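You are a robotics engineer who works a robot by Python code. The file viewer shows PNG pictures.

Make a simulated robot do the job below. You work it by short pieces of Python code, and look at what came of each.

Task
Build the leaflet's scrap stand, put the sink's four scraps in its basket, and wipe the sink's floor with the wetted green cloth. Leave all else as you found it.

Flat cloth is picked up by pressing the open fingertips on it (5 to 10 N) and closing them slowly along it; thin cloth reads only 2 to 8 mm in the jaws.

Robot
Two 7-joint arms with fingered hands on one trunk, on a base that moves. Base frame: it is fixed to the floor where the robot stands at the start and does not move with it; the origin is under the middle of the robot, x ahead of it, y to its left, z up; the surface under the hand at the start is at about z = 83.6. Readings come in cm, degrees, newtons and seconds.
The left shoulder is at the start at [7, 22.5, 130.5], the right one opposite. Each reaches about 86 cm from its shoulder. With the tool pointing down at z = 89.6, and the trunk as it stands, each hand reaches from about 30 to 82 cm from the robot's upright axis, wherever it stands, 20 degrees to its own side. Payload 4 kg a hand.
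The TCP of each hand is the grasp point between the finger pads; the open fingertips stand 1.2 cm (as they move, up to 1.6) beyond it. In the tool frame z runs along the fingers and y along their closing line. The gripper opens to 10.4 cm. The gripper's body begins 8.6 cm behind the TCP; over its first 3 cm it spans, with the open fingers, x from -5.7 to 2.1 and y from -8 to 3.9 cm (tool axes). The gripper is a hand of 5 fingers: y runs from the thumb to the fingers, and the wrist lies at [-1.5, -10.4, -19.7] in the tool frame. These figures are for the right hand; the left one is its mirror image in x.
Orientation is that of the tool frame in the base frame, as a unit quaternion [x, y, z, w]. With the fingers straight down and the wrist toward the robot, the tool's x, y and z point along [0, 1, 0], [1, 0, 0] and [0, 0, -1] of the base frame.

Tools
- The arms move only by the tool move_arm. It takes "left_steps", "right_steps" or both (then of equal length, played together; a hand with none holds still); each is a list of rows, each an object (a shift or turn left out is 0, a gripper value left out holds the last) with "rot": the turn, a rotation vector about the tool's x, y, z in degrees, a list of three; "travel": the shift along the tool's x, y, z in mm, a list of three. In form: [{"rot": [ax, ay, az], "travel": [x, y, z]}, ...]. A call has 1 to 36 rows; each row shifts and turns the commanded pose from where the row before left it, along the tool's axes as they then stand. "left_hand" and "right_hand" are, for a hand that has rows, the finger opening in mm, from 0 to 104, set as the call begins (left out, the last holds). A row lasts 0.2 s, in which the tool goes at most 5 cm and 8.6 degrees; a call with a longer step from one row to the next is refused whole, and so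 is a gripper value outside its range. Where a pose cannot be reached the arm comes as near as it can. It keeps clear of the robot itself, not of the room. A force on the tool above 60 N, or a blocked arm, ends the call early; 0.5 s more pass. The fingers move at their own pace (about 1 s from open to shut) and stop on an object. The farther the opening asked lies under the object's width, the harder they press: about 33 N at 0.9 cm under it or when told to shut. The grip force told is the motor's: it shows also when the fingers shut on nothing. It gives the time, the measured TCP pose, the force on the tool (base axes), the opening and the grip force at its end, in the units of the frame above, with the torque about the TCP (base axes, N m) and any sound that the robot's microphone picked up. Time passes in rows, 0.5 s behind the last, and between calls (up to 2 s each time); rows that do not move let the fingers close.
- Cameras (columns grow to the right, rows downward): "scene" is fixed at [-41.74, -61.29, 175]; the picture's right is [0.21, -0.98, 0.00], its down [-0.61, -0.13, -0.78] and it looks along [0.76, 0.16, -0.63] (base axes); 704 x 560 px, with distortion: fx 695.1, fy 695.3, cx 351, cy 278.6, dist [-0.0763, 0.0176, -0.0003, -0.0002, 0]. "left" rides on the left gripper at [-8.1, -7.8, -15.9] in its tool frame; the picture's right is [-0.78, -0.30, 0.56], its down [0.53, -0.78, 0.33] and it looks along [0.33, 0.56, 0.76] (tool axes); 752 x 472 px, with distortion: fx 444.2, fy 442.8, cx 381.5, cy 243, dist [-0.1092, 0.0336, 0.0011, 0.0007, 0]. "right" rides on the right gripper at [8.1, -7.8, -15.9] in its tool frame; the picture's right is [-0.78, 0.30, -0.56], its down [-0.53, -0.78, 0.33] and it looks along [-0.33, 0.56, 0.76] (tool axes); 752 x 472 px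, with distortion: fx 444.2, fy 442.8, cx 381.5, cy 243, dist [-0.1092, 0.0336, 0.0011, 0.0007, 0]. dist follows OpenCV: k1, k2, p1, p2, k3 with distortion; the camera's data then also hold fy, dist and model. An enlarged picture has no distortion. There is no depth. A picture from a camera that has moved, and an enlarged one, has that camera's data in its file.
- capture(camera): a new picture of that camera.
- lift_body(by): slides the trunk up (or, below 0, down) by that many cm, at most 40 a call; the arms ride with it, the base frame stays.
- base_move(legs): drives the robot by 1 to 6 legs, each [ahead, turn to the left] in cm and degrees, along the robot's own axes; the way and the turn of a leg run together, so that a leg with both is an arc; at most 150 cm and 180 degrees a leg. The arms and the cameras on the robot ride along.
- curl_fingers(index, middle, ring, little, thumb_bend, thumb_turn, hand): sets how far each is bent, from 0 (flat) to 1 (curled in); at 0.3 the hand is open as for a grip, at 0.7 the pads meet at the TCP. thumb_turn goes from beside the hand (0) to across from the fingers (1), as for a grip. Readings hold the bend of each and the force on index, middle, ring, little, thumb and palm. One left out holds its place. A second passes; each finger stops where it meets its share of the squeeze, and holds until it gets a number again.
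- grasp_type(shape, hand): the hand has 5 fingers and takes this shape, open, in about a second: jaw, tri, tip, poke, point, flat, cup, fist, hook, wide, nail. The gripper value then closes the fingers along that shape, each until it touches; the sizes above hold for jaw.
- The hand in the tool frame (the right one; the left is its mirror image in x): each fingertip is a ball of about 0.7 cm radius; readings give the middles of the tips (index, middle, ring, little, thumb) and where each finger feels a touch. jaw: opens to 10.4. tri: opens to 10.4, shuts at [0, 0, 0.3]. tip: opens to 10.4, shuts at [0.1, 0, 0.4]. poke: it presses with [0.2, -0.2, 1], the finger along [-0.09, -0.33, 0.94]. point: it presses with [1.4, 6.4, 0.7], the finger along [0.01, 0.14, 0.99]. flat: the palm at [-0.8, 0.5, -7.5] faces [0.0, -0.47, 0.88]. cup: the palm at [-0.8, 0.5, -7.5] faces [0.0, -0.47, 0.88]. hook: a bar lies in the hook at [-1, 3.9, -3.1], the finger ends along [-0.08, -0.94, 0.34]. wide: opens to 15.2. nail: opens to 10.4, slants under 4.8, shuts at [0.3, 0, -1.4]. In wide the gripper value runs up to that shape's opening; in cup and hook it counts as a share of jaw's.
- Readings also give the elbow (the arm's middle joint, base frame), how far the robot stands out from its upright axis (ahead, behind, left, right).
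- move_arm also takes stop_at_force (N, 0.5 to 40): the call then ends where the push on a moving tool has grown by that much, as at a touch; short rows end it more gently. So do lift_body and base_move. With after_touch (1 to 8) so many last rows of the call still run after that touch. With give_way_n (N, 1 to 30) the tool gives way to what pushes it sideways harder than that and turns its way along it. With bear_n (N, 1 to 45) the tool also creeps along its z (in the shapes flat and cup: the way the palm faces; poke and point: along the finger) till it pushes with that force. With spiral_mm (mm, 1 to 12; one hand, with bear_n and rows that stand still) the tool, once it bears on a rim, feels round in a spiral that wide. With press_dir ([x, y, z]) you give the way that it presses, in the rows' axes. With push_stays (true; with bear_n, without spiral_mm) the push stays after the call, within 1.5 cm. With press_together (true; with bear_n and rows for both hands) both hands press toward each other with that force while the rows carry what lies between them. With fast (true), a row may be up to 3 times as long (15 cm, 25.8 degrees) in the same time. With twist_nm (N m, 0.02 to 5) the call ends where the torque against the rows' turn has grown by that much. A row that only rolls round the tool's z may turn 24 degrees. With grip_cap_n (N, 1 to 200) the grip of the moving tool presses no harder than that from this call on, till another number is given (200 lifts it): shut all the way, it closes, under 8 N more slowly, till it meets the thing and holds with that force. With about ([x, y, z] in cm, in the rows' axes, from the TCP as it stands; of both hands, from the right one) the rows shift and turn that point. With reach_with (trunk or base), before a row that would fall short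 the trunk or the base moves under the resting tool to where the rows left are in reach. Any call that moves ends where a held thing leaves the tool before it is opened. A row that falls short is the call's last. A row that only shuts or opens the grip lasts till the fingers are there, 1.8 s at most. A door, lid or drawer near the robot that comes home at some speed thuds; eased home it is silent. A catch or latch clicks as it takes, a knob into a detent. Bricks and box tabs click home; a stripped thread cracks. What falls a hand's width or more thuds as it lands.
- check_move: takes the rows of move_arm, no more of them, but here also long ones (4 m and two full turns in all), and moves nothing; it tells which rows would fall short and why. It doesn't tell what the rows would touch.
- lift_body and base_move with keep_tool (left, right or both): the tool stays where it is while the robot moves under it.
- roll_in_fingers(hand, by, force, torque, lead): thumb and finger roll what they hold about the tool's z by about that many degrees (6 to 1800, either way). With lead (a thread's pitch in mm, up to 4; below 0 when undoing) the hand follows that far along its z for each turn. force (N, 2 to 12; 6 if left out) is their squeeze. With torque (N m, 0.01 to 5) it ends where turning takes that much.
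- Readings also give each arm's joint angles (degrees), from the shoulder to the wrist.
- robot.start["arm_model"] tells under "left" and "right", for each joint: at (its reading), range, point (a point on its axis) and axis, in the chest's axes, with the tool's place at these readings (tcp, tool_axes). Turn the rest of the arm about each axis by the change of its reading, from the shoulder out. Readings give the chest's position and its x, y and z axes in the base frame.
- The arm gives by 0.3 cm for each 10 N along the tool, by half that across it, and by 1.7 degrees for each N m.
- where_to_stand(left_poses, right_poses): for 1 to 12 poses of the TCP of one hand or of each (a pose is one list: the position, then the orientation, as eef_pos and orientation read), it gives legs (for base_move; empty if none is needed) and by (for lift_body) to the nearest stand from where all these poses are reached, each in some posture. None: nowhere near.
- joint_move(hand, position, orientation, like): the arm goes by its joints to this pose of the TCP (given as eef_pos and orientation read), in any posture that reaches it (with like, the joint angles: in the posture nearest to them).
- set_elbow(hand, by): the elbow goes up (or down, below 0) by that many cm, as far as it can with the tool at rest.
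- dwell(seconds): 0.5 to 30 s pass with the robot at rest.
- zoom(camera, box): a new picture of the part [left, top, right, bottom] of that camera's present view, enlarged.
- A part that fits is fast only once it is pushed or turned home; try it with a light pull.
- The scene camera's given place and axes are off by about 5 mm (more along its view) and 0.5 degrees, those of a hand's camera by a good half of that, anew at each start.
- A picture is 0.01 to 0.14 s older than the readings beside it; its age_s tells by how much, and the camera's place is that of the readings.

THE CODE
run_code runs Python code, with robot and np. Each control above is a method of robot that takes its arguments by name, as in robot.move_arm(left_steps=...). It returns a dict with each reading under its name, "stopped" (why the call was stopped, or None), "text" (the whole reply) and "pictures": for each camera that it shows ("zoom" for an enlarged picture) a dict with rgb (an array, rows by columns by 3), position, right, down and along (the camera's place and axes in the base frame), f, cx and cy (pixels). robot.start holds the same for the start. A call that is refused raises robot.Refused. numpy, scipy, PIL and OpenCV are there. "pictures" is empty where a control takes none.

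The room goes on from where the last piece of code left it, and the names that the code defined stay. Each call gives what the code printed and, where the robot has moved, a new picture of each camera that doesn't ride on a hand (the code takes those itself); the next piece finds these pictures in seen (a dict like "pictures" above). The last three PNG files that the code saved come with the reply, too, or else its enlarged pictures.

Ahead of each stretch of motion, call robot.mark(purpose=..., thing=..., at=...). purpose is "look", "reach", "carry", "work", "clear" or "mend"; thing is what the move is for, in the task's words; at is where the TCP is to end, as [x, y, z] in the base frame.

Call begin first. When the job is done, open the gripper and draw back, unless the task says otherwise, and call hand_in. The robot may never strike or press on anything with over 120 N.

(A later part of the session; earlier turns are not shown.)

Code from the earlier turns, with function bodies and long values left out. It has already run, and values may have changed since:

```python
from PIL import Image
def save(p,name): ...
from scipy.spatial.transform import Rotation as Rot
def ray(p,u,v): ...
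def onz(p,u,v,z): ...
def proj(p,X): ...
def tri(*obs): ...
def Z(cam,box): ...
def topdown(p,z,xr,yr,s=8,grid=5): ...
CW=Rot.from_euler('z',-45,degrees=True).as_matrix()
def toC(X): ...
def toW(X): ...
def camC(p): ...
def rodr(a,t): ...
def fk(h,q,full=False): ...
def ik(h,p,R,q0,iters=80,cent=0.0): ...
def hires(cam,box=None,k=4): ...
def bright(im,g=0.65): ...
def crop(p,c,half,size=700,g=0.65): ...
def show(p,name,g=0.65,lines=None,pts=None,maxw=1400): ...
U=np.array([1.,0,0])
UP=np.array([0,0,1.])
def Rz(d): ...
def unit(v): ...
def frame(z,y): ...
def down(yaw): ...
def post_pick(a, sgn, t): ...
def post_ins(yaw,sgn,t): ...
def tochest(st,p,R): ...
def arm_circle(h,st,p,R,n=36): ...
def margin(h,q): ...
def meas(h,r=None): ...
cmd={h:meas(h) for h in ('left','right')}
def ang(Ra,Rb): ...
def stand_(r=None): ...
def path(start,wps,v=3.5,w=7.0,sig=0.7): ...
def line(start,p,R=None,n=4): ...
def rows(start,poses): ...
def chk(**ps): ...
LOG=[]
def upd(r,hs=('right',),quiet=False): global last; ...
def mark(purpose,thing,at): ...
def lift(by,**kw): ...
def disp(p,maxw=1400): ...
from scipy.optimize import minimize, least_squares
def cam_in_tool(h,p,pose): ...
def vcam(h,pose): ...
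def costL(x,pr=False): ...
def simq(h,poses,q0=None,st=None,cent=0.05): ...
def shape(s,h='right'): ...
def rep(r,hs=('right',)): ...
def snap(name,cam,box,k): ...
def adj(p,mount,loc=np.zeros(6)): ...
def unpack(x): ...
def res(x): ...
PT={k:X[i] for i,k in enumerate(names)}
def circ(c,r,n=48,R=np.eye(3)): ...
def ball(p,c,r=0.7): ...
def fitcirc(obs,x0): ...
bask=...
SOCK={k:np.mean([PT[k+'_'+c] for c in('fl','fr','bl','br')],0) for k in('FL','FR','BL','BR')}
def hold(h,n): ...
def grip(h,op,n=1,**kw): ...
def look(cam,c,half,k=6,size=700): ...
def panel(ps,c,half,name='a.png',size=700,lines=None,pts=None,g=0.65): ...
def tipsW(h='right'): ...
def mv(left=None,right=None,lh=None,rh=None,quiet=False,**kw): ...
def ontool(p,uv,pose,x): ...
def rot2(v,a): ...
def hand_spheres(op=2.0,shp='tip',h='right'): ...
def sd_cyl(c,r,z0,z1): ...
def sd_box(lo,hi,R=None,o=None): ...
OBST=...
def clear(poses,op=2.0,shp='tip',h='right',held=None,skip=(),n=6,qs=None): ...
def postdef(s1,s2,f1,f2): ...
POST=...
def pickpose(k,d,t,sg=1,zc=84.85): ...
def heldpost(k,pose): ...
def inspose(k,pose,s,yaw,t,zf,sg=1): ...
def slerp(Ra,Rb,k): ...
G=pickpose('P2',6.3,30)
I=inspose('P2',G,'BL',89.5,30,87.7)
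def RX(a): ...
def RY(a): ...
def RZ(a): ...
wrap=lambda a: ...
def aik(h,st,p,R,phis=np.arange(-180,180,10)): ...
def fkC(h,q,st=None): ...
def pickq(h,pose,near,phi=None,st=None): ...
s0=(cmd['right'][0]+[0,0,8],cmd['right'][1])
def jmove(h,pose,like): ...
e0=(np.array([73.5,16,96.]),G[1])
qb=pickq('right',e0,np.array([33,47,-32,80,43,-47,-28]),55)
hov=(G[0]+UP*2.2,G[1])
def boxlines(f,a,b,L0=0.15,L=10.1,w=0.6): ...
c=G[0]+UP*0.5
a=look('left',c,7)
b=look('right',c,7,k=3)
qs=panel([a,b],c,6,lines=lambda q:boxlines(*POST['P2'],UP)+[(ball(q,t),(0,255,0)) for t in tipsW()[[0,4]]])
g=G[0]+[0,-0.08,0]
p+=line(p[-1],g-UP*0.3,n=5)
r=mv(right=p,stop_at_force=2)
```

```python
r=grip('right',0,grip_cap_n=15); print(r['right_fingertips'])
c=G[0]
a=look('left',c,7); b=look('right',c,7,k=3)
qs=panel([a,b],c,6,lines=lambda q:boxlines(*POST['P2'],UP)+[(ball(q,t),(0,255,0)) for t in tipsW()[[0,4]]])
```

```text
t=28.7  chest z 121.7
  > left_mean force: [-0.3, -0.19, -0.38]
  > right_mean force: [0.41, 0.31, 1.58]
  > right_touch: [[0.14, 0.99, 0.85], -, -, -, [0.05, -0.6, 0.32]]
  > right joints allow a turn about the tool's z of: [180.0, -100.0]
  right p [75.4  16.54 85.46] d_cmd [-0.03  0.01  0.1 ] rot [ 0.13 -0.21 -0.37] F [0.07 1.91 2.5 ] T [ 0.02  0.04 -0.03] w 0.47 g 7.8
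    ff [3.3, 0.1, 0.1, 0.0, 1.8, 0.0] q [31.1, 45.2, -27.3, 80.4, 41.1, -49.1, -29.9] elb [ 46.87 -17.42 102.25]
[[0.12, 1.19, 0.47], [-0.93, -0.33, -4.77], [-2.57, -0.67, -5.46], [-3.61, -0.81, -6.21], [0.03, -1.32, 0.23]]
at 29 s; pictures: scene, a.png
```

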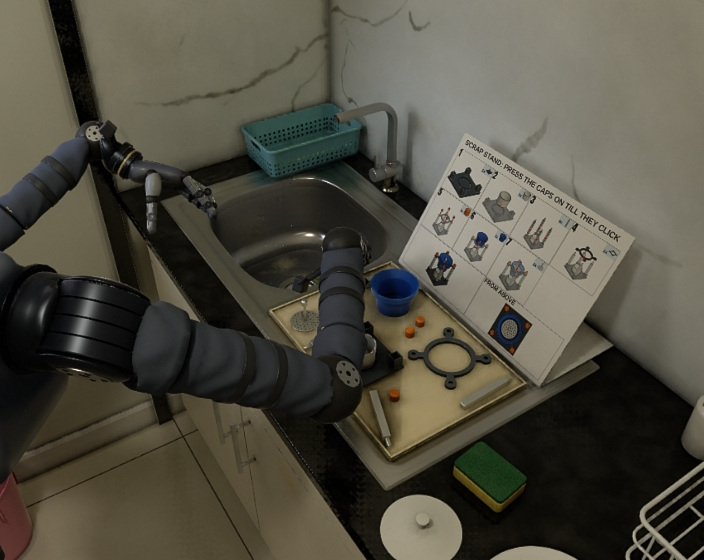

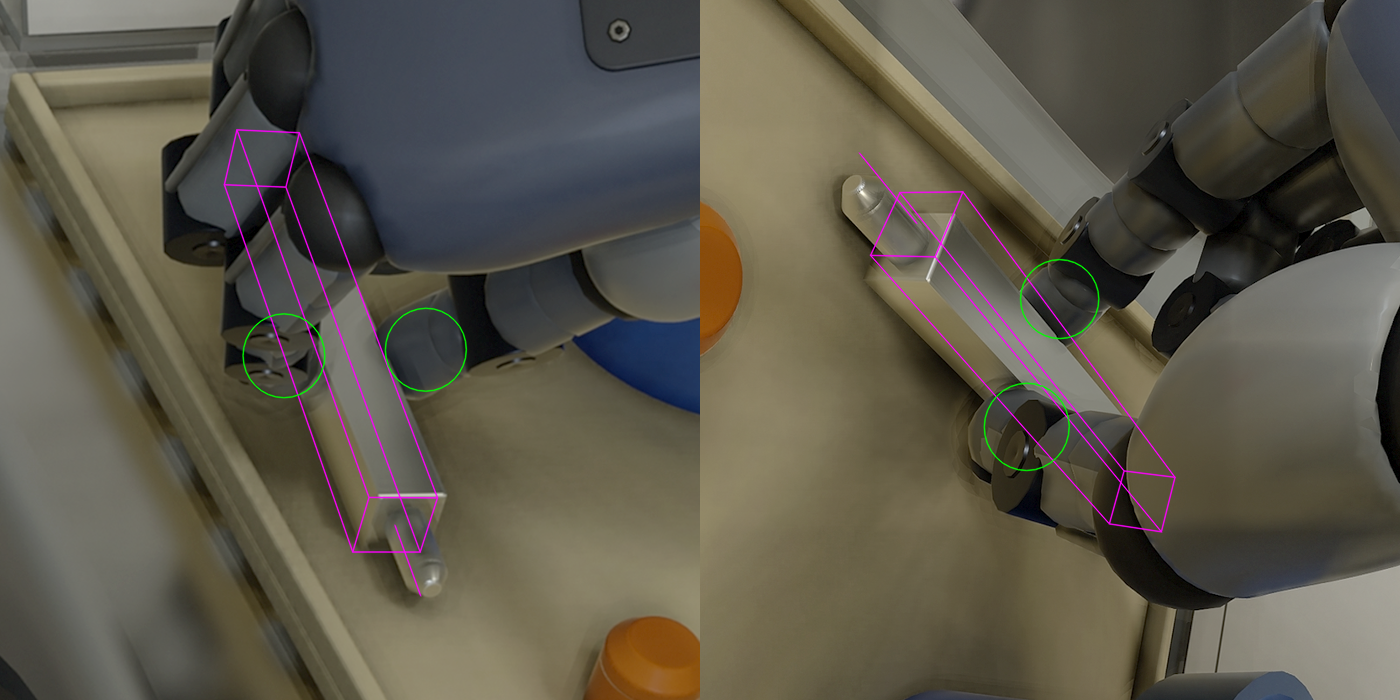

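```python
Gc=cmd['right']
mark('carry','scrap stand: post 1',I[0])
r=mv(right=path(cmd['right'],[(Gc[0]+[0,0.3,3],None)],v=1.2)); print(r['right_fingertips'])
c=G[0]+UP*3
a=look('left',c,8); b=look('right',c,8,k=3)
f,a_=POST['P2']
qs=panel([a,b],c,7,lines=lambda q:boxlines(f+[0,0.2,3],a_,UP))
```

```text
t=30.1  chest z 121.7
  > right_touch: [[0.1, 0.63, 0.38], -, -, -, [-0.07, -0.58, 0.32]]
  > right joints allow a turn about the tool's z of: [190.0, -110.0]
  right p [75.48 16.6  88.26] d_cmd [ 0.05 -0.23 -0.1 ] rot [-0.1  -0.02 -0.18] F [-0.21 -0.35 -0.7 ] T [-0.04  0.02  0.03] w 0.81 g 6.9
    ff [5.9, 0.1, 0.0, 0.0, 5.8, 0.0] q [33.0, 46.4, -26.8, 83.0, 41.9, -53.0, -29.0] elb [ 47.2  -17.16 102.96]
[[0.09, 1.07, 0.39], [-0.92, -0.15, -5.79], [-2.5, -0.69, -6.49], [-3.7, -0.57, -6.93], [-0.09, -1.22, 0.29]]
at 30 s; pictures: scene, a.png
```

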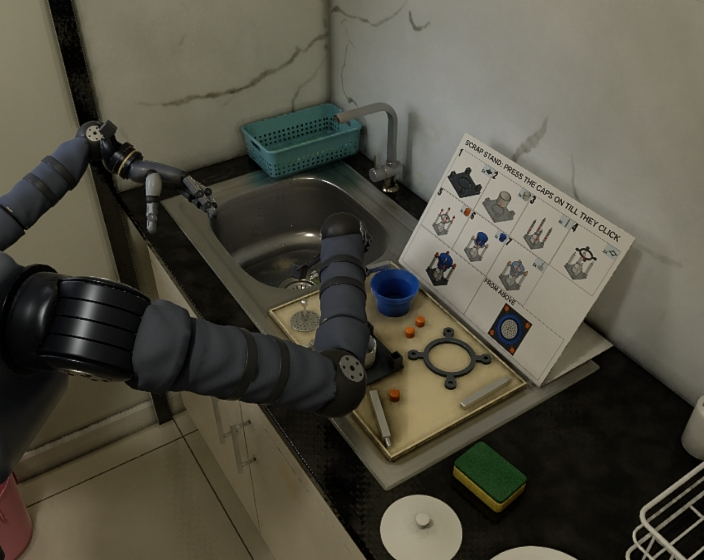

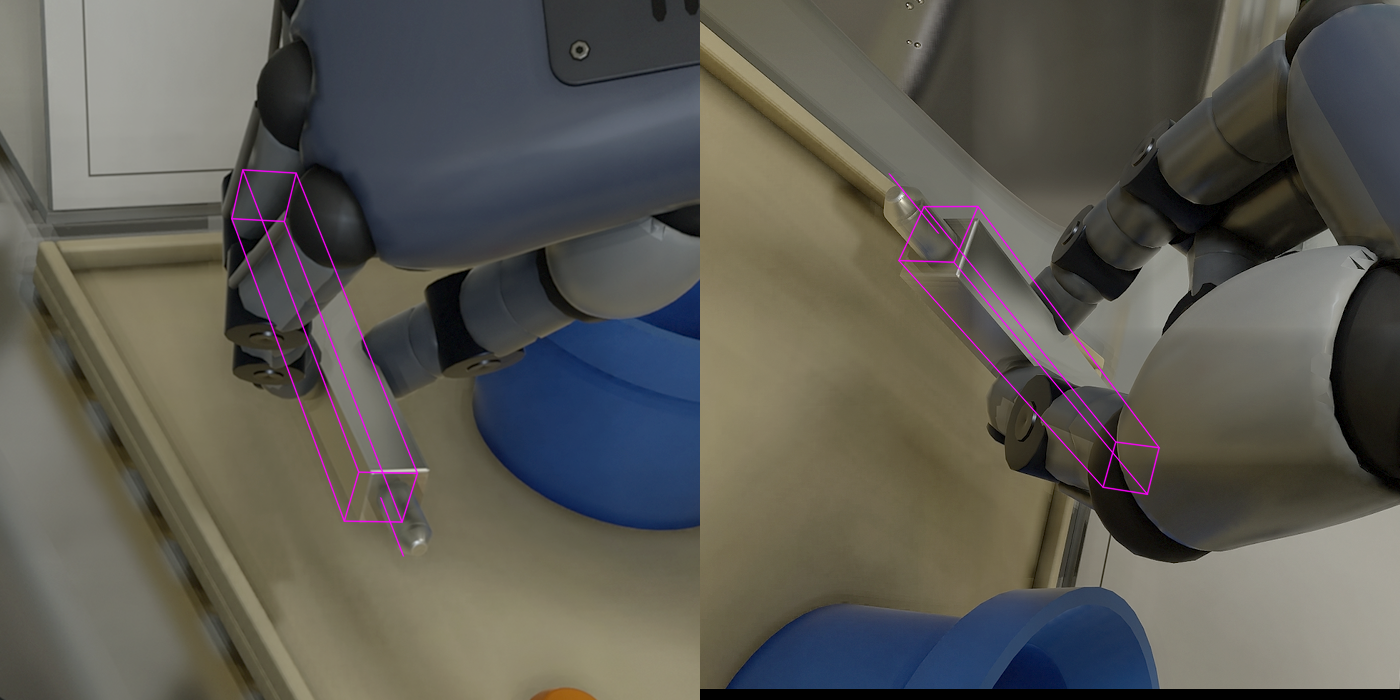

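```python
Gb=(Gc[0]+[0,0.12,-0.15],Gc[1])   # the grasp pose in the pictures' frame, with the post's shift
I=inspose('P2',Gb,'BL',89.5,30,88.2); I=(I[0]+UP*0.15,I[1])
p=path(cmd['right'],[(Gc[0]+[-1,0.3,8.5],slerp(Gc[1],I[1],0.08)),(np.array([70,11,98.5]),slerp(Gc[1],I[1],0.5)),(I[0]+UP*2.5,I[1]),(I[0],I[1],0.4)])
qs=simq('right',p,cent=0); print(len(p),qs[-1]); print(clear(p,1.0,held=heldpost('P2',Gb),qs=qs))
t=chk(right=p)['text']; print(t[:300])
if t.startswith('every'):
    r=mv(right=p,grip_cap_n=25)
    c=SOCK['BL']+UP*4.5
    a=look('left',c,8); b=look('right',c,8,k=4); s=look('scene',c,8)
    f=np.array([*SOCK['BL'][:2],88.2])
    def sockl(k,w=0.925,z=None): s=SOCK[k].copy(); s[2]=z or 87.0; return np.array([s+PR@np.array([x,y,0])*w for x,y in((1,1),(1,-1),(-1,-1),(-1,1),(1,1))])
    PR=Rz(-0.47)
    qs=panel([a,b,s],c,7.5,size=640,lines=lambda q:boxlines(f,UP,PR@U)+[(sockl('BL'),(0,255,0))])
```

```text
21 [-12.73  29.26  34.7  108.63  61.76 -49.88  42.15   0.  ]
[('sBL', (1.1, 'held', 20)), ('basket', (1.5, 'thumb', 0)), ('cup', (2.89, 'held', 20)), ('basket_lo', (3.02, 'thumb', 0)), ('rimL', (3.14, 'held', 0)), ('plate', (3.3, 'held', 20))]
every row is in reach
right fingertips at the last pose, as now bent (base frame): [[51.0, -46.2, 94.7], [45.9, -49.4, 96.9], [44.6, -50.1, 95.9], [43.9, -50.8, 95.1], [49.3, -44.6, 94.7]]
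t=34.5  chest z 121.7
  > right_touch: [[0.08, 0.57, 0.45], -, -, -, [-0.01, -0.67, 0.24]]
  > right joints allow a turn about the tool's z of: [150.0, -180.0]
  right p [67.71  3.   94.64] d_cmd [ 0.13  0.01 -0.13] rot [ 0.04  0.11 -0.07] F [-0.42  0.14 -0.2 ] T [ 0.01 -0.02  0.02] w 0.75 g 11.0
    ff [10.5, 0.1, 0.0, 0.0, 10.4, 0.0] q [-12.2, 29.2, 34.8, 108.4, 61.6, -50.4, 42.0] elb [ 29.83 -26.14  93.65]
at 35 s; pictures: scene, a.png
```

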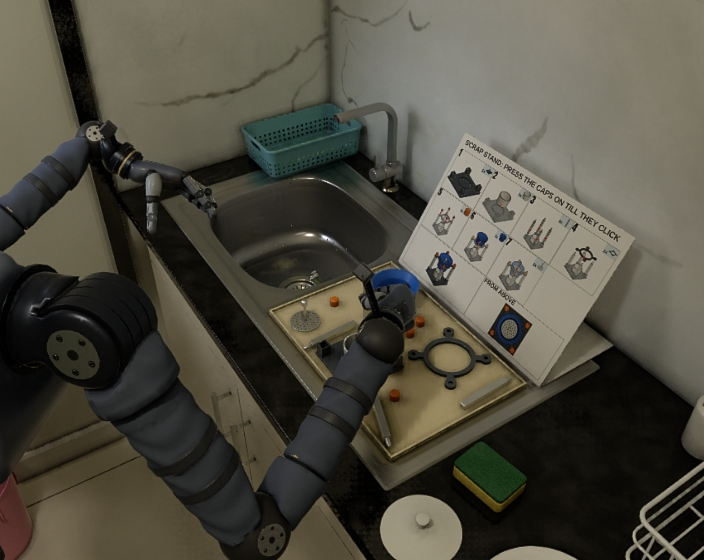

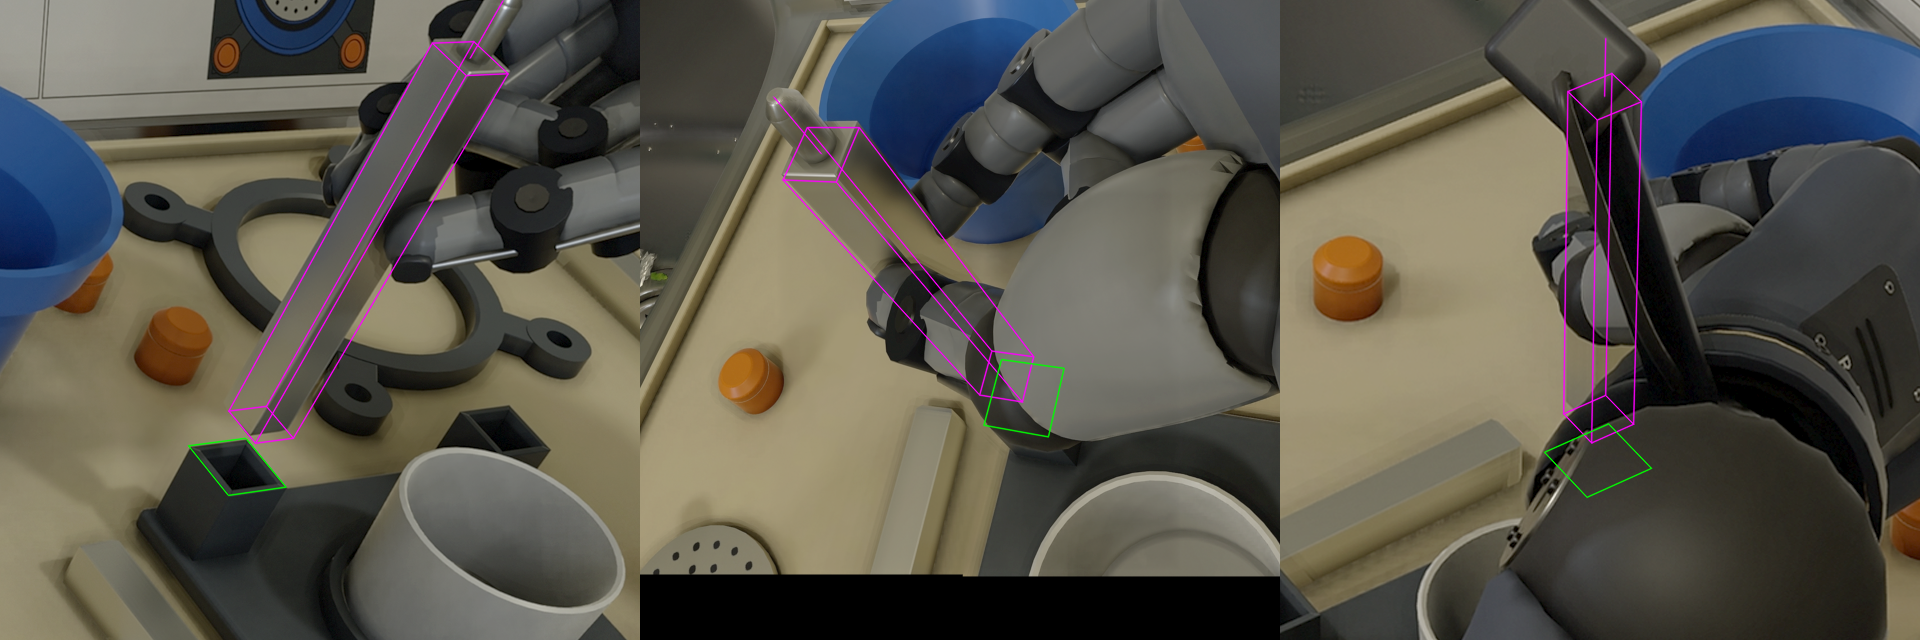

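```python
q1=crop(a,SOCK['BL']+UP*0.8,2.0,800); q2=crop(a,SOCK['BL']+UP*11.6,2.0,800)
Image.fromarray(np.hstack([show(q1,None,g=0.5),show(q2,None,g=0.5)])).save('a.png')
Image.fromarray(np.hstack([show(q,None,g=0.5,lines=boxlines(f,UP,PR@U)+[(sockl('BL'),(0,255,0))]) for q in (q1,q2)])).save('b.png')
q3=crop(b,c,7.5,1100); show(q3,'c.png',lines=boxlines(f,UP,PR@U)+boxlines(*POST['P1'],UP)+[circ([62.89,-0.97,88.4],2.85),circ(bask[:3],bask[3])],pts=[PT['cap1'],PT['trayBR']])
```

```text
at 35 s; pictures: a.png, b.png, c.png
```

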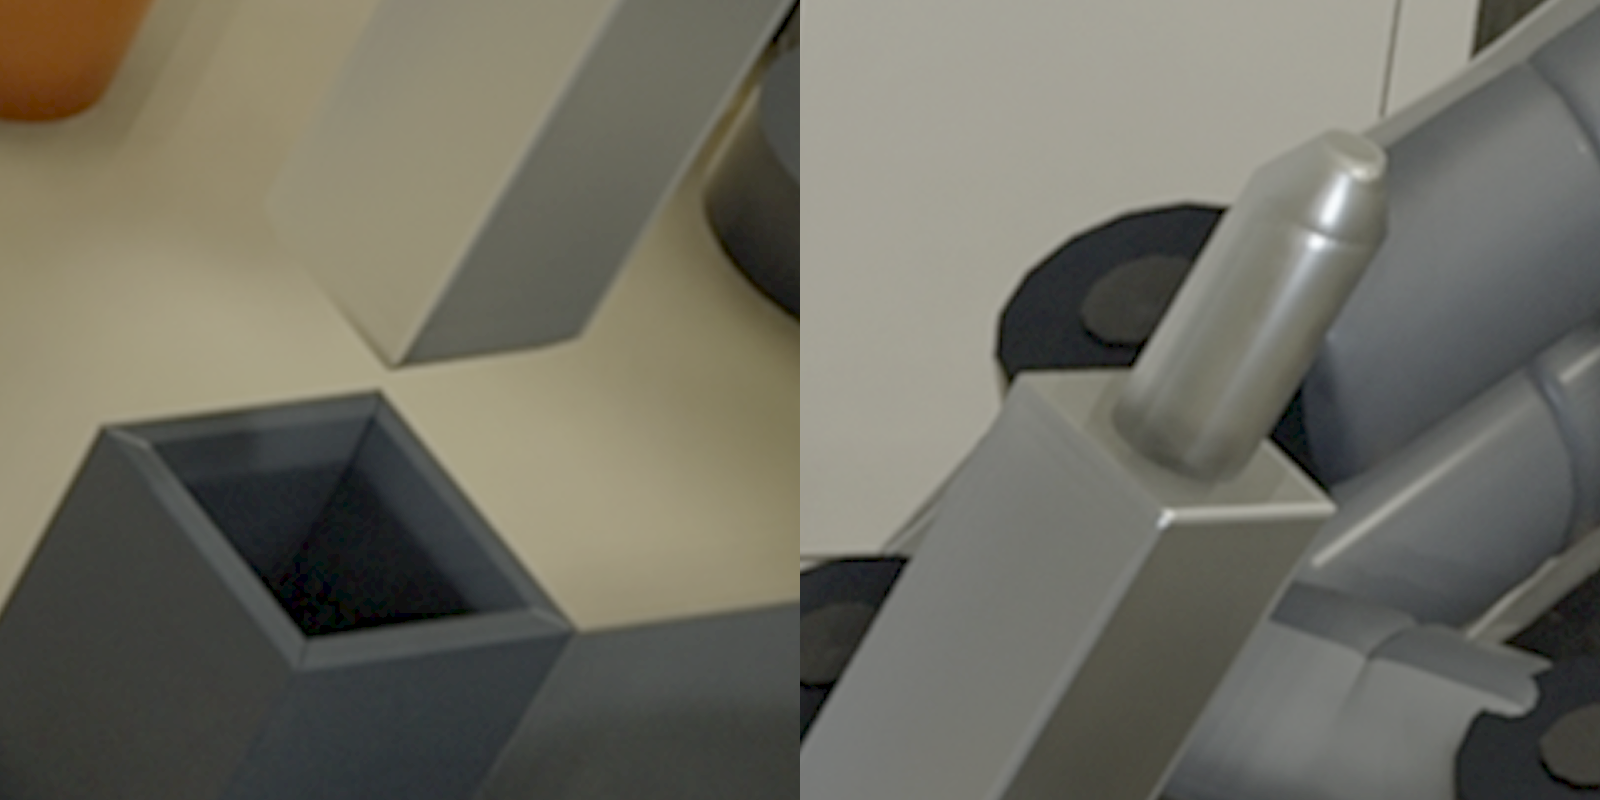

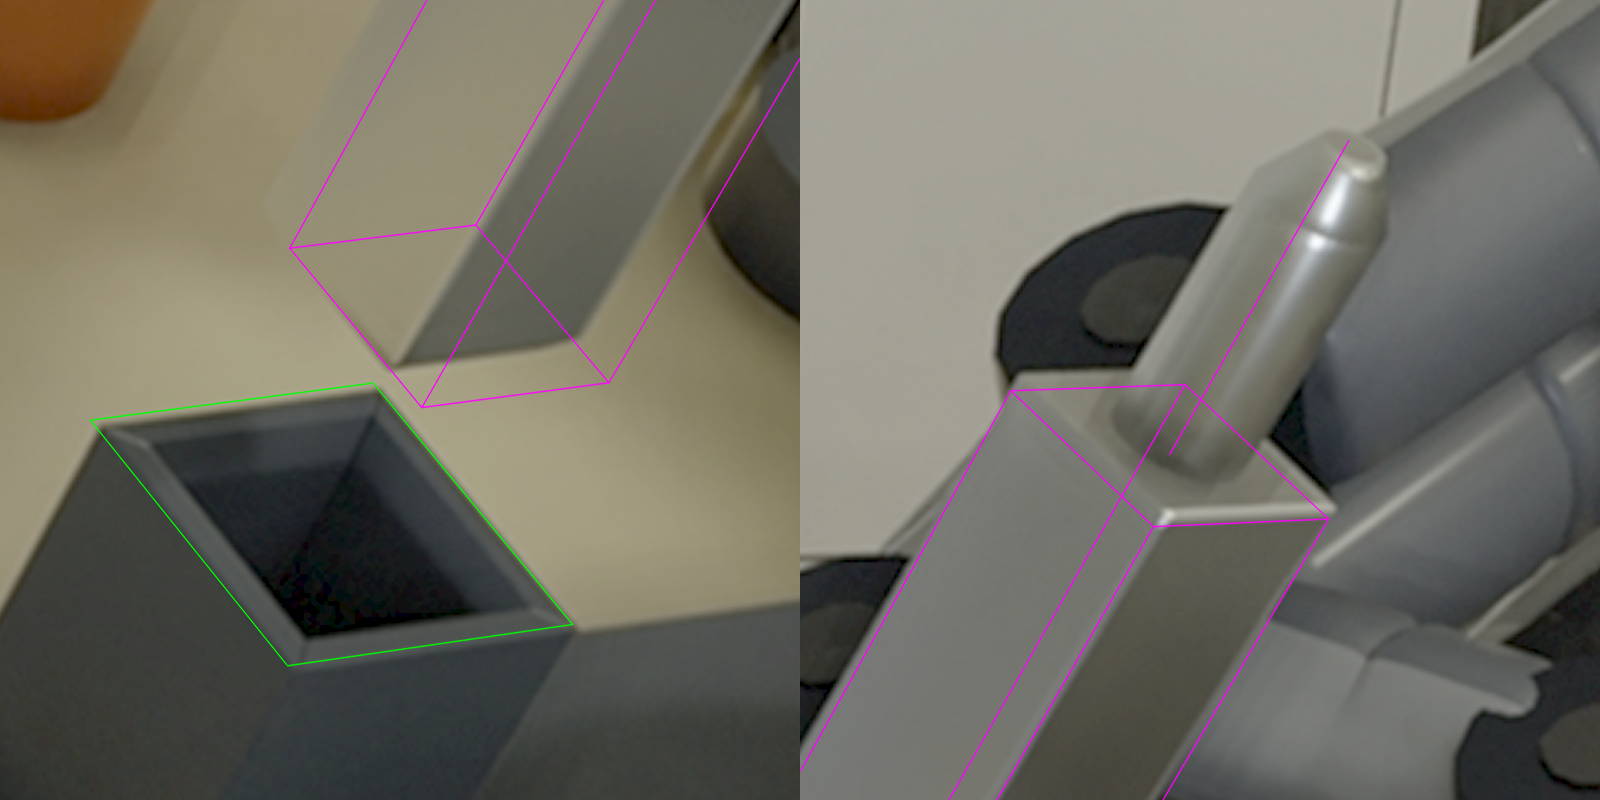

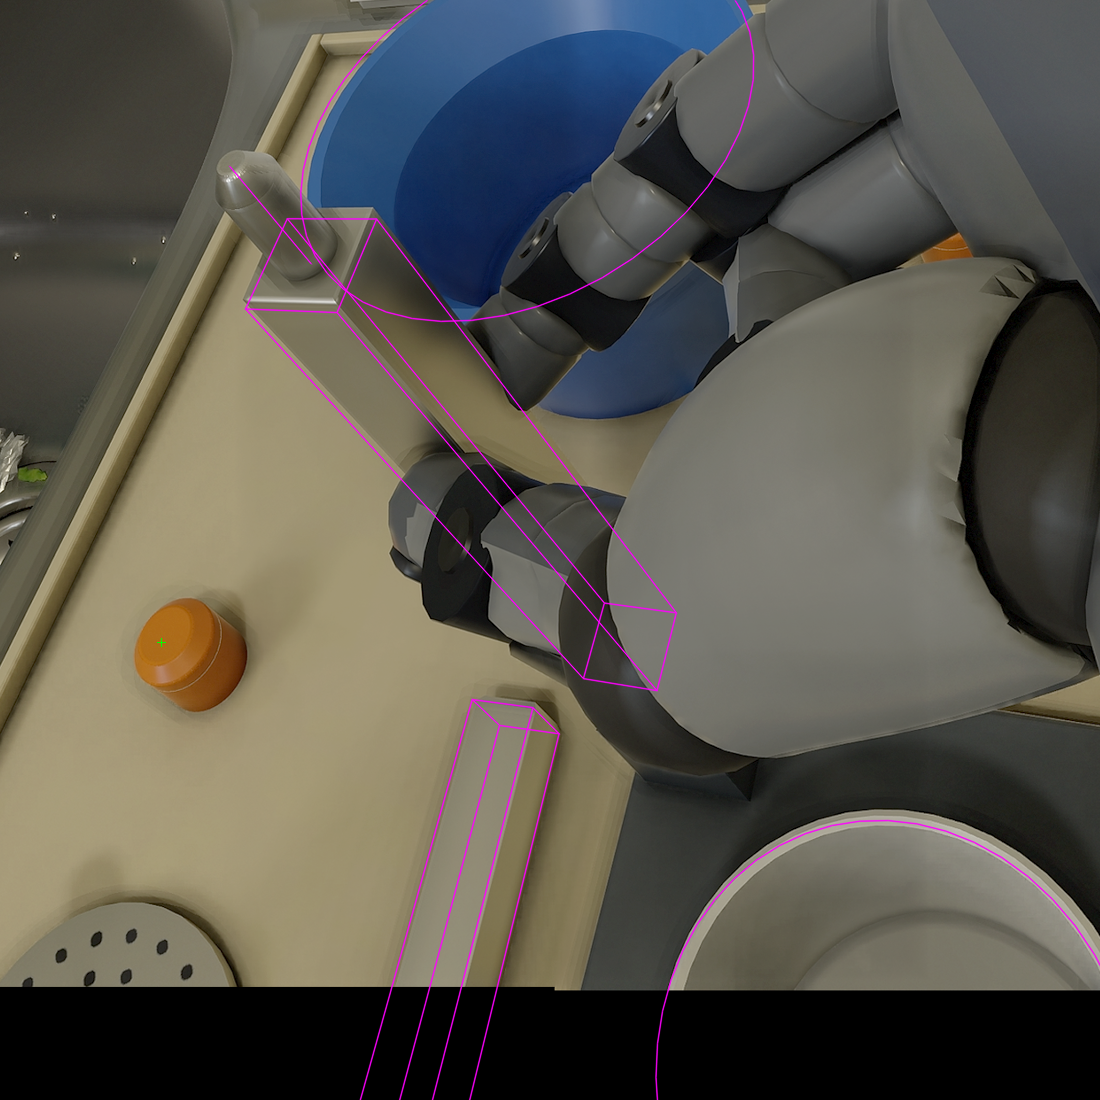

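```python
CN={'bl':(1,1),'br':(1,-1),'fr':(-1,-1),'fl':(-1,1)}
def fitpost(sk,f0,qf,foot,sockp,qt,top,qr=None,rtop=None,rstat=None,Lq=9.85,prior=(0.15,1.2)):
    # x: post shift(3), turn(3); left picture shift(2); right camera error(6); length
    def model(x):
        R=Rot.from_rotvec(np.radians(x[3:6])).as_matrix()@PR; f=f0+x[:3]
        return (lambda k,t:f+R@np.array([CN[k][0]*0.59,CN[k][1]*0.59,0.2+t*(Lq+x[14])])),f,R
    def r(x):
        P,f,R=model(x); o=[]; la=np.r_[x[6:8],0,0,0,0]
        c1,c2=adj(qf,la),adj(qt,la); px=qf['f']/55*0.02
        for k,uv in foot.items(): o+=list((proj(c1,P(k,0))[0]-uv)/px)
        for k,uv in sockp.items(): o+=list((proj(c1,SOCK[sk]*[1,1,0]+[0,0,87]+PR@np.array([*CN[k],0])*0.915)[0]-uv)/px)
        for k,uv in top.items(): o+=list((proj(c2,P(k,1))[0]-uv)/px)
        if qr is not None:
            c3=adj(qr,x[8:14])
            for k,uv in rtop.items(): o+=list((proj(c3,P(k[:2],0 if k.endswith('0') else 1))[0]-uv)/2)
            for X_,uv in rstat: o+=list((proj(c3,X_)[0]-uv)/2.5)
        o+=list(x[:3]/0.4)+list(x[3:6]/prior[1])+list(x[8:11]/0.15)+list(x[11:14]/0.15)+[x[14]/0.08]
        return np.array(o)
    s=least_squares(r,np.zeros(15)); C=np.linalg.inv(s.jac.T@s.jac); P,f,R=model(s.x)
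    print('foot - socket',f-np.array([*SOCK[sk][:2],87]),'+-',np.sqrt(np.diag(C))[:3],'turn',s.x[3:6],'+-',np.sqrt(np.diag(C))[3:6],'len',Lq+s.x[14],'rms %.2f'%np.sqrt(np.mean(s.fun**2)),'cam',s.x[6:14])
    return f,s.x[3:6]
fe,tn=fitpost('BL',f,q1,dict(bl=(267,203),fl=(398,364),fr=(580,336)),dict(bl=(103,427),br=(381,391),fr=(579,631),fl=(297,671)),q2,dict(bl=(219,374),fl=(366,517),fr=(536,510)),
  q3,dict(fl=(247,302),fr=(338,306),br=(374,208)),[(PT['cap1'],(167,637)),(PT['P1fl'],(474,699)),(PT['P1fr'],(536,703))])
```

```text
foot - socket [0.21 0.18 1.33] +- [0.06 0.08 0.06] turn [ 0.53 -1.27  0.85] +- [0.42 0.31 0.6 ] len 9.880918595430018 rms 0.70 cam [-0.05 -0.03 -0.11 -0.04 -0.16 -0.21  0.05  0.07]
at 35 s; pictures: none, as the robot has not moved
```

```python
def corrected(pose,pivot,turn,shift):
    Rc=Rot.from_rotvec(-np.radians(turn)).as_matrix(); return (pivot+Rc@(pose[0]-pivot)+shift, Rc@pose[1])
tgt=np.array([*SOCK['BL'][:2],87.5])
c1=corrected(cmd['right'],fe,tn*0.85,tgt-fe)
p=line(cmd['right'],*c1,n=3); p+=line(p[-1],c1[0]-UP*3.1,n=13)
mark('carry','scrap stand: post 1',c1[0]-UP*2.7)
r=mv(right=p,stop_at_force=5); print('foot z',87.5+cmd['right'][0][2]-c1[0][2])
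a=look('left',c,8); qs=panel([a],c+UP*-1,7.5,size=900,lines=lambda q:[(sockl('BL'),(0,255,0))])
```

```text
t=38.6 STOPPED: stopped in row 16 (right hand): the force on the tool changed by as much as was asked; the commanded pose now lies on the row's line, as far along as the tool got chest z 121.7
  > right_touch: [[0.07, 0.63, 0.38], -, -, -, [0.04, -0.54, 0.33]]
  > right joints allow a turn about the tool's z of: [150.0, -180.0]
  > stopped in row 16 (right hand): the force on the tool changed by as much as was asked; the commanded pose now lies on the row's line, as far along as the tool got
  right p [67.66  2.81 91.14] d_cmd [ 0.17 -0.05  0.  ] rot [-0.16  0.    0.22] F [0.71 0.28 2.  ] T [ 0.04  0.   -0.02] w 0.58 g 19.9
    ff [18.6, 0.0, 0.1, 0.1, 18.0, 0.0] q [-13.1, 27.1, 33.3, 105.1, 62.0, -47.2, 38.2] elb [ 28.67 -25.86  92.98]
foot z 84.68615384615384
at 39 s; pictures: scene, a.png
```

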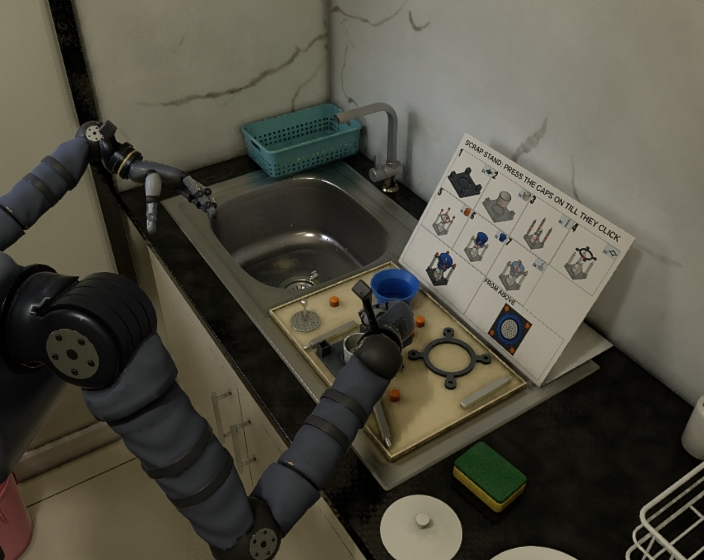

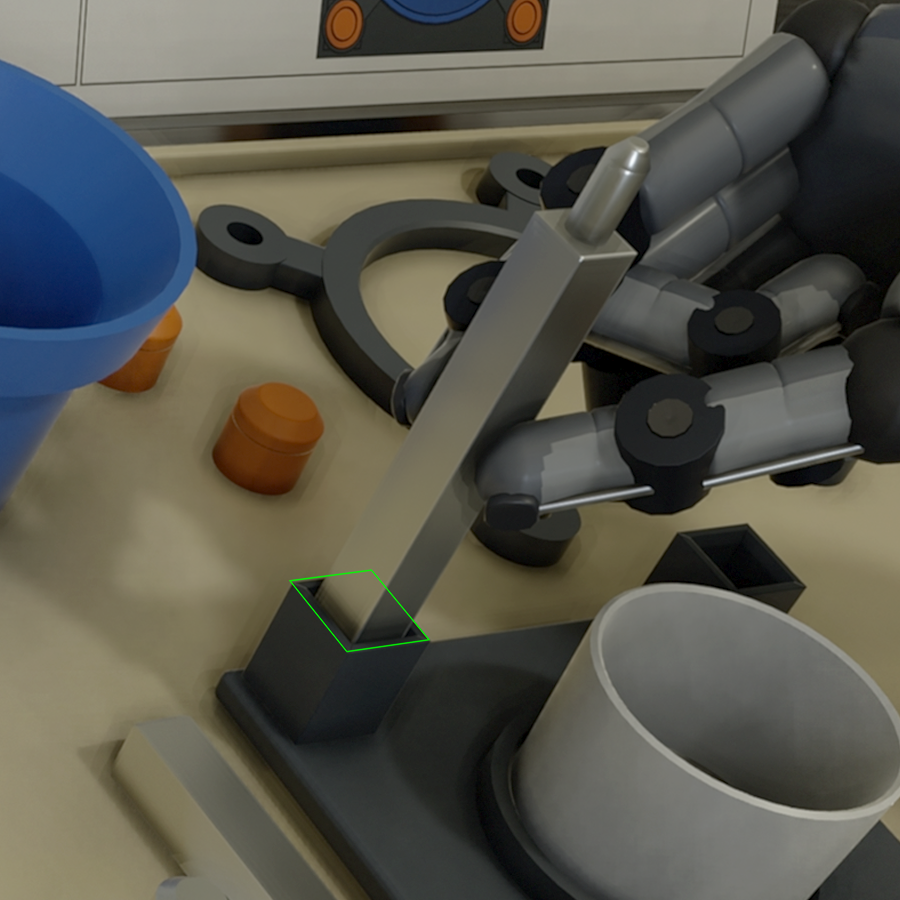

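```python
def addpost(k): s=SOCK[k]; OBST['post'+k]=sd_box([s[0]-.6,s[1]-.6,87],[s[0]+.6,s[1]+.6,96.7])
addpost('BL')
G=pickpose('P1',5.0,33,zc=85.05); G=(G[0]+[0,0.15,0],G[1])
print('pick',clear([G],2.0))
c0=cmd['right']; hov=(G[0]+UP*2.0,G[1])
p=path(c0,[(c0[0]+[0,-3,2.5],c0[1],0.6),(np.array([61.5,-0.5,96.5]),slerp(c0[1],G[1],0.45)),(G[0]+[-0.8,0,7],slerp(c0[1],G[1],0.95)),(hov[0],hov[1],0.5)])
qs=simq('right',p,cent=0); print(len(p),qs[-1]); print(clear(p,2.2,qs=qs,n=7))
t=chk(right=p)['text']; print(t[:100])
```

```text
pick [('plate', (0.05, 'thumbtip', 0)), ('counter', (0.35, 'f0tip', 0)), ('sFL', (0.92, 'thumb', 0)), ('sievedisc', (1.11, 'f0', 0)), ('cup', (1.28, 'thumb', 0)), ('sieve', (1.65, 'f0', 0))]
24 [-10.07  60.34  -2.81 116.26  44.   -44.87 -28.43   0.  ]
[('postBL', (0.44, 'f0tip', 0)), ('cup', (1.15, 'f3', 0)), ('sieve', (1.61, 'f0', 23)), ('plate', (1.68, 'thumbtip', 23)), ('sFL', (2.03, 'thumb', 23)), ('sBR', (2.22, 'f3', 0)), ('counter', (2.35, 'f0tip', 23))]
every row is in reach
right fingertips at the last pose, as now bent (base frame): [[49.9, -38.4, 87
at 39 s; pictures: scene
```

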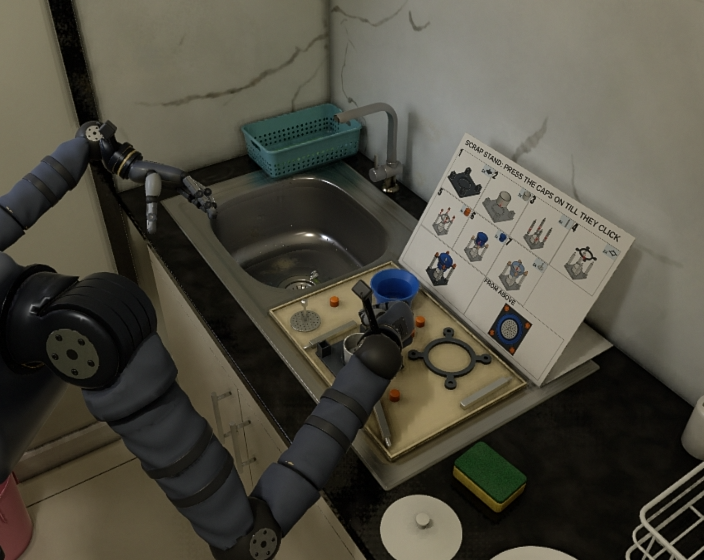

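```python
print(clear(p[4:],2.2,n=3))
mark('clear','scrap stand: post 1',c0[0]+[0,-3,2.5])
mark('reach','scrap stand: post 2',G[0])
r=mv(right=hold('right',2)+p,rh=20); print(tipsW()[[0,4]])
c=G[0]+UP*0.5
a=look('left',c,7); b=look('right',c,7,k=3)
qs=panel([a,b],c,6,lines=lambda q:boxlines(*POST['P1'],UP)+[(sockl('FL'),(0,255,255)),(np.array([[57.1,4.8,84.8],[68.7,4.75,84.8]]),(0,255,255))]+[(ball(q,t),(0,255,0)) for t in tipsW()[[0,4]]])
```

```text
[('cup', (1.48, 'thumb', 19)), ('sieve', (1.61, 'f0', 19)), ('plate', (1.68, 'thumbtip', 19))]
t=45.0  chest z 121.7
  > right joints allow a turn about the tool's z of: [80.0, -220.0]
  right p [62.31  7.13 87.3 ] d_cmd [-0.09 -0.06 -0.14] rot [ 0.03 -0.11 -0.05] F [ 0.78 -0.35 -0.8 ] T [ 0.01  0.02 -0.01] w 2.27 g 0.0
    ff [0.1, 0.0, 0.0, 0.0, 0.0, 0.0] q [-10.8, 59.9, -2.0, 116.5, 44.0, -44.9, -28.9] elb [ 40.38 -31.92 105.06]
[[62.49  8.82 86.97]
 [62.56  5.34 87.11]]
at 45 s; pictures: scene, a.png
```

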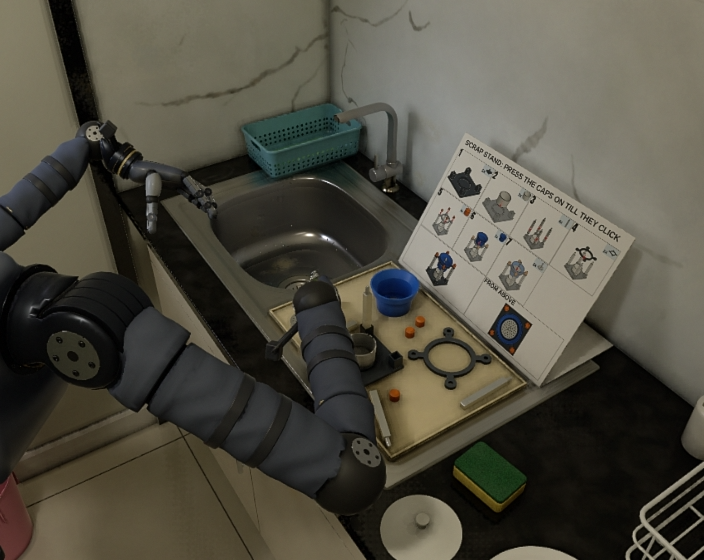

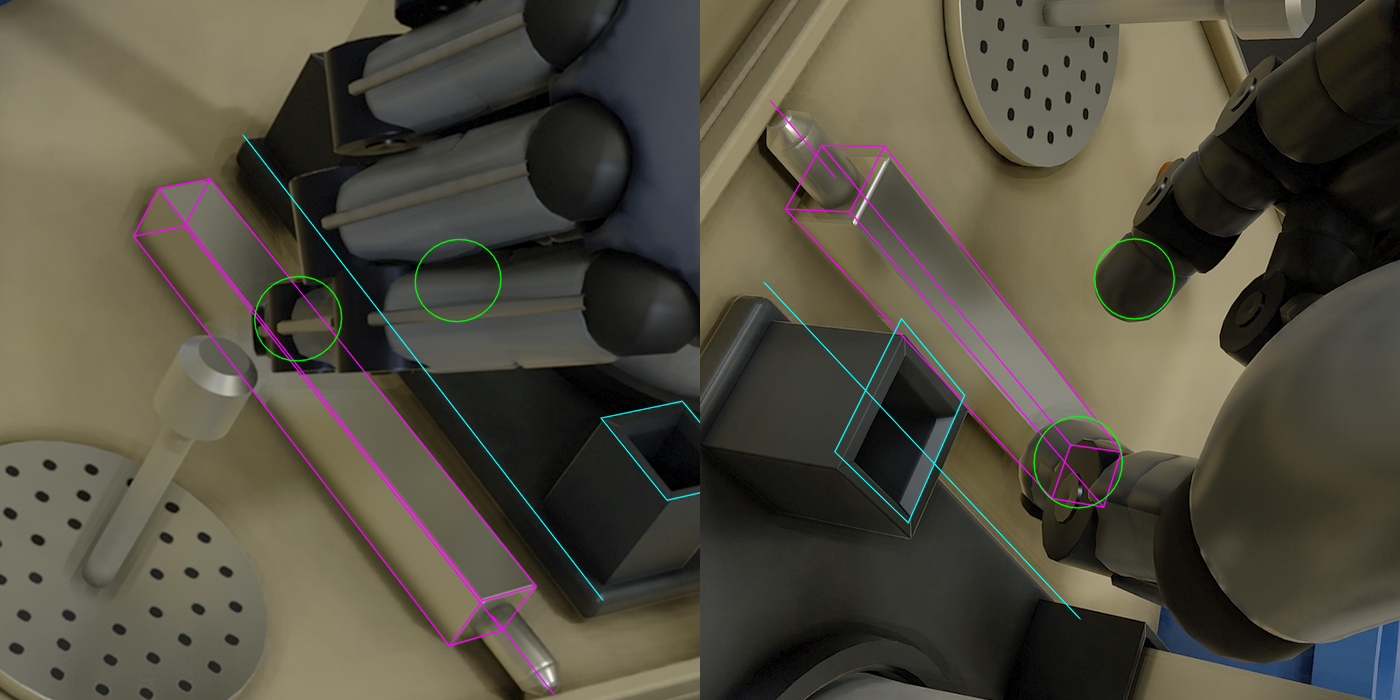

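```python
g=np.array([G[0][0],G[0][1]+0.2,85.38])
p=line(cmd['right'],g+UP*0.6,n=3); p+=line(p[-1],g,n=3)
r=mv(right=p,stop_at_force=2.5)
if cmd['right'][0][2]<85.6:
    r=grip('right',0,n=3,grip_cap_n=25); print(r['right_fingertips'])
    Gc=cmd['right']
    c=G[0]; a=look('left',c,7); qs=panel([a],c,6,lines=lambda q:boxlines(*POST['P1'],UP))
```

```text
t=47.1 STOPPED: stopped in row 6 (right hand): the force on the tool changed by as much as was asked; the commanded pose now lies on the row's line, as far along as the tool got chest z 121.7
  > right_touch: [[0.14, 0.67, 0.27], -, -, -, [0.08, -0.52, 0.19]]
  > right joints allow a turn about the tool's z of: [70.0, -220.0]
  > stopped in row 6 (right hand): the force on the tool changed by as much as was asked; the commanded pose now lies on the row's line, as far along as the tool got
  right p [62.43  7.42 85.29] d_cmd [ 0.03  0.03 -0.09] rot [ 0.09  0.03 -0.03] F [-0.07  0.07  0.5 ] T [-0.03 -0.   -0.01] w 1.93 g 10.4
    ff [5.3, 0.0, 0.1, 0.0, 6.0, 0.0] q [-9.7, 57.8, -4.6, 113.9, 42.3, -43.2, -30.0] elb [ 39.56 -31.47 103.92]
t=48.1  chest z 121.7
  > left_mean force: [0.09, 0.1, 0.22]
  > right_mean force: [0.03, 0.41, 0.49]
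  > right_touch: [[0.1, 0.62, 0.36], -, -, -, [0.02, -0.55, 0.22]]
  > right joints allow a turn about the tool's z of: [70.0, -220.0]
  right p [62.38  7.44 85.34] d_cmd [-0.02  0.05 -0.04] rot [ 0.09  0.03 -0.03] F [0.21 0.07 1.  ] T [ 0.01  0.03 -0.01] w 1.49 g 10.6
    ff [8.1, 0.0, 0.0, 0.1, 8.0, 0.0] q [-9.7, 57.8, -4.6, 114.0, 42.3, -43.2, -30.0] elb [ 39.56 -31.47 103.92]
[[0.15, 1.19, 0.29], [-0.88, -0.2, -5.84], [-2.58, -0.57, -6.49], [-3.71, -0.54, -7.02], [0.02, -1.1, 0.23]]
at 48 s; pictures: scene, a.png
```

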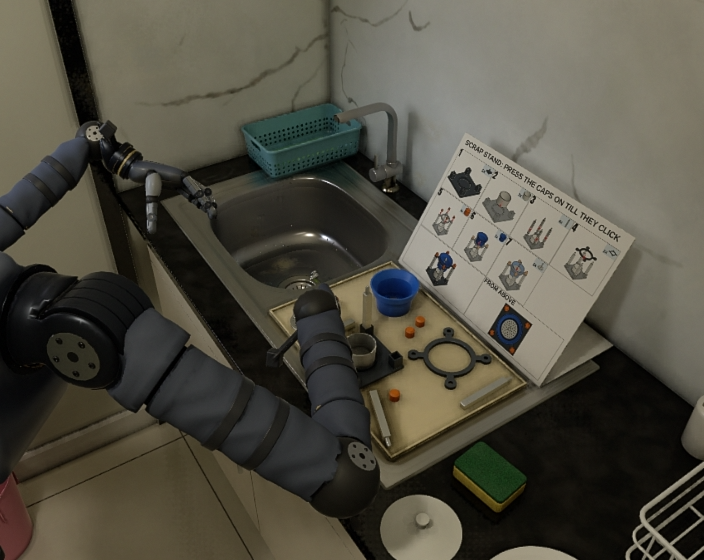

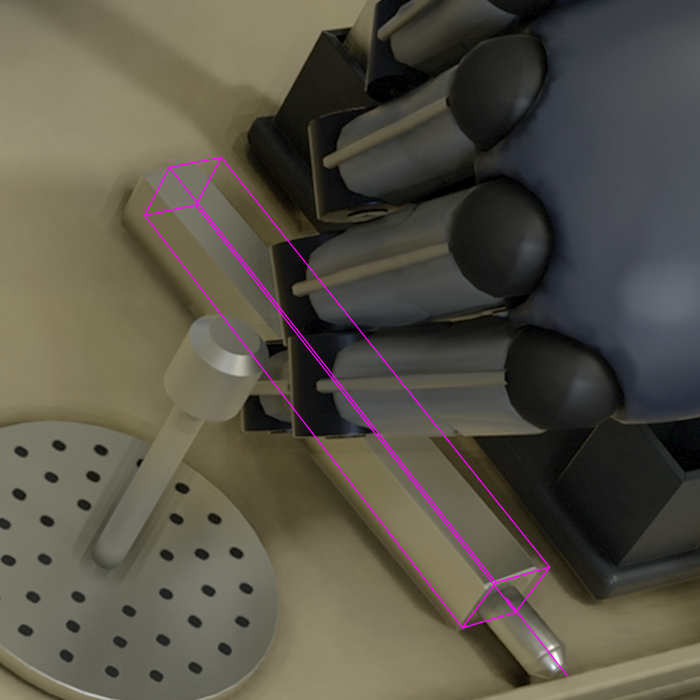

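```python
for c_,r_ in LOG[-3:]: print(r_['right_fingertips'],r_['right_bend'],r_['right_width'])
q=qs[0]
f1=(onz(q,147,174,85.2)+onz(q,196,165,85.2))/2; s1=(onz(q,487,584,85.2)+onz(q,538,569,85.2))/2; a1=unit(s1-f1); print(f1,s1,a1)
POST['P1']=(np.array([s1[0],s1[1],84.6])-10.1*a1,a1)
Gb=(Gc[0]+[0,0,-0.15],Gc[1])
def inspose2(k,pose,s,yaw,zf):
    """hand pose that stands post k upright over socket s; yaw: where the post's former underside... faces"""
    f,a=POST[k]; B0=np.stack([a,-UP,np.cross(a,-UP)],1); hd=Rz(yaw)@U; B1=np.stack([UP,hd,np.cross(UP,hd)],1); T=B1@B0.T
    return np.array([SOCK[s][0],SOCK[s][1],zf])+T@(pose[0]-f),T@pose[1]
I=inspose2('P1',Gb,'BR',89.5,88.2); I=(I[0]+[-0.12,-0.1,0.15],I[1]); print(I)
c0=cmd['right']
p=path(c0,[(c0[0]+[0,0.3,5],c0[1],0.6),(np.array([58.5,4,95.5]),slerp(c0[1],I[1],0.35)),(np.array([60.5,-4.5,97]),slerp(c0[1],I[1],0.8)),(I[0]+UP*2,I[1]),(I[0],I[1],0.4)])
qs=simq('right',p,cent=0); print(len(p),qs[-1]); print(clear(p[2:],1.0,held=heldpost('P1',Gb),qs=qs[2:],n=7)); print(clear([(I[0]-UP*3.5,I[1])],2.0))
t=chk(right=p)['text']; print(t[:100])
```

```text
[[-0.01, 1.69, 0.4], [-0.79, -0.38, -4.78], [-2.49, -0.74, -5.49], [-3.61, -0.77, -6.16], [-0.06, -1.79, 0.27]] [0.62, 0.93, 0.95, 0.96, 0.62, 1.0] 2.27
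[[0.08, 1.07, 0.22], [-0.76, -0.4, -5.09], [-2.47, -0.78, -5.83], [-3.62, -0.79, -6.47], [0.01, -1.05, 0.1]] [0.69, 0.95, 0.97, 0.98, 0.64, 1.0] 1.93
[[0.15, 1.19, 0.29], [-0.88, -0.2, -5.84], [-2.58, -0.57, -6.49], [-3.71, -0.54, -7.02], [0.02, -1.1, 0.23]] [0.68, 1.0, 1.0, 1.0, 0.65, 1.0] 1.49
[67.29  7.77 85.2 ] [57.44  7.1  85.2 ] [-1.   -0.07  0.  ]
(array([67.28, -6.35, 93.48]), array([[ 0.04,  1.  , -0.01],
       [ 0.54, -0.01,  0.84],
       [ 0.84, -0.04, -0.54]]))
24 [-22.38  31.89  46.6  104.4   75.88 -54.01  31.     0.  ]
[('sBR', (1.1, 'held', 21)), ('postBL', (1.68, 'held', 3)), ('sieve', (1.93, 'f0', 0)), ('sFL', (2.15, 'held', 0)), ('cup', (2.6, 'thumb', 0)), ('sBL', (2.77, 'held', 0)), ('rimF', (2.78, 'held', 0))]
[('sBR', (2.15, 'f0tip', 0)), ('cup', (2.4, 'thumbtip', 0)), ('counter', (3.14, 'f3', 0)), ('cap4', (3.36, 'f3', 0)), ('ring', (3.61, 'f3', 0)), ('plate', (4.29, 'f0tip', 0))]
every row is in reach
right fingertips at the last pose, as now bent (base frame): [[44.0, -52.6, 93
at 48 s; pictures: scene
```

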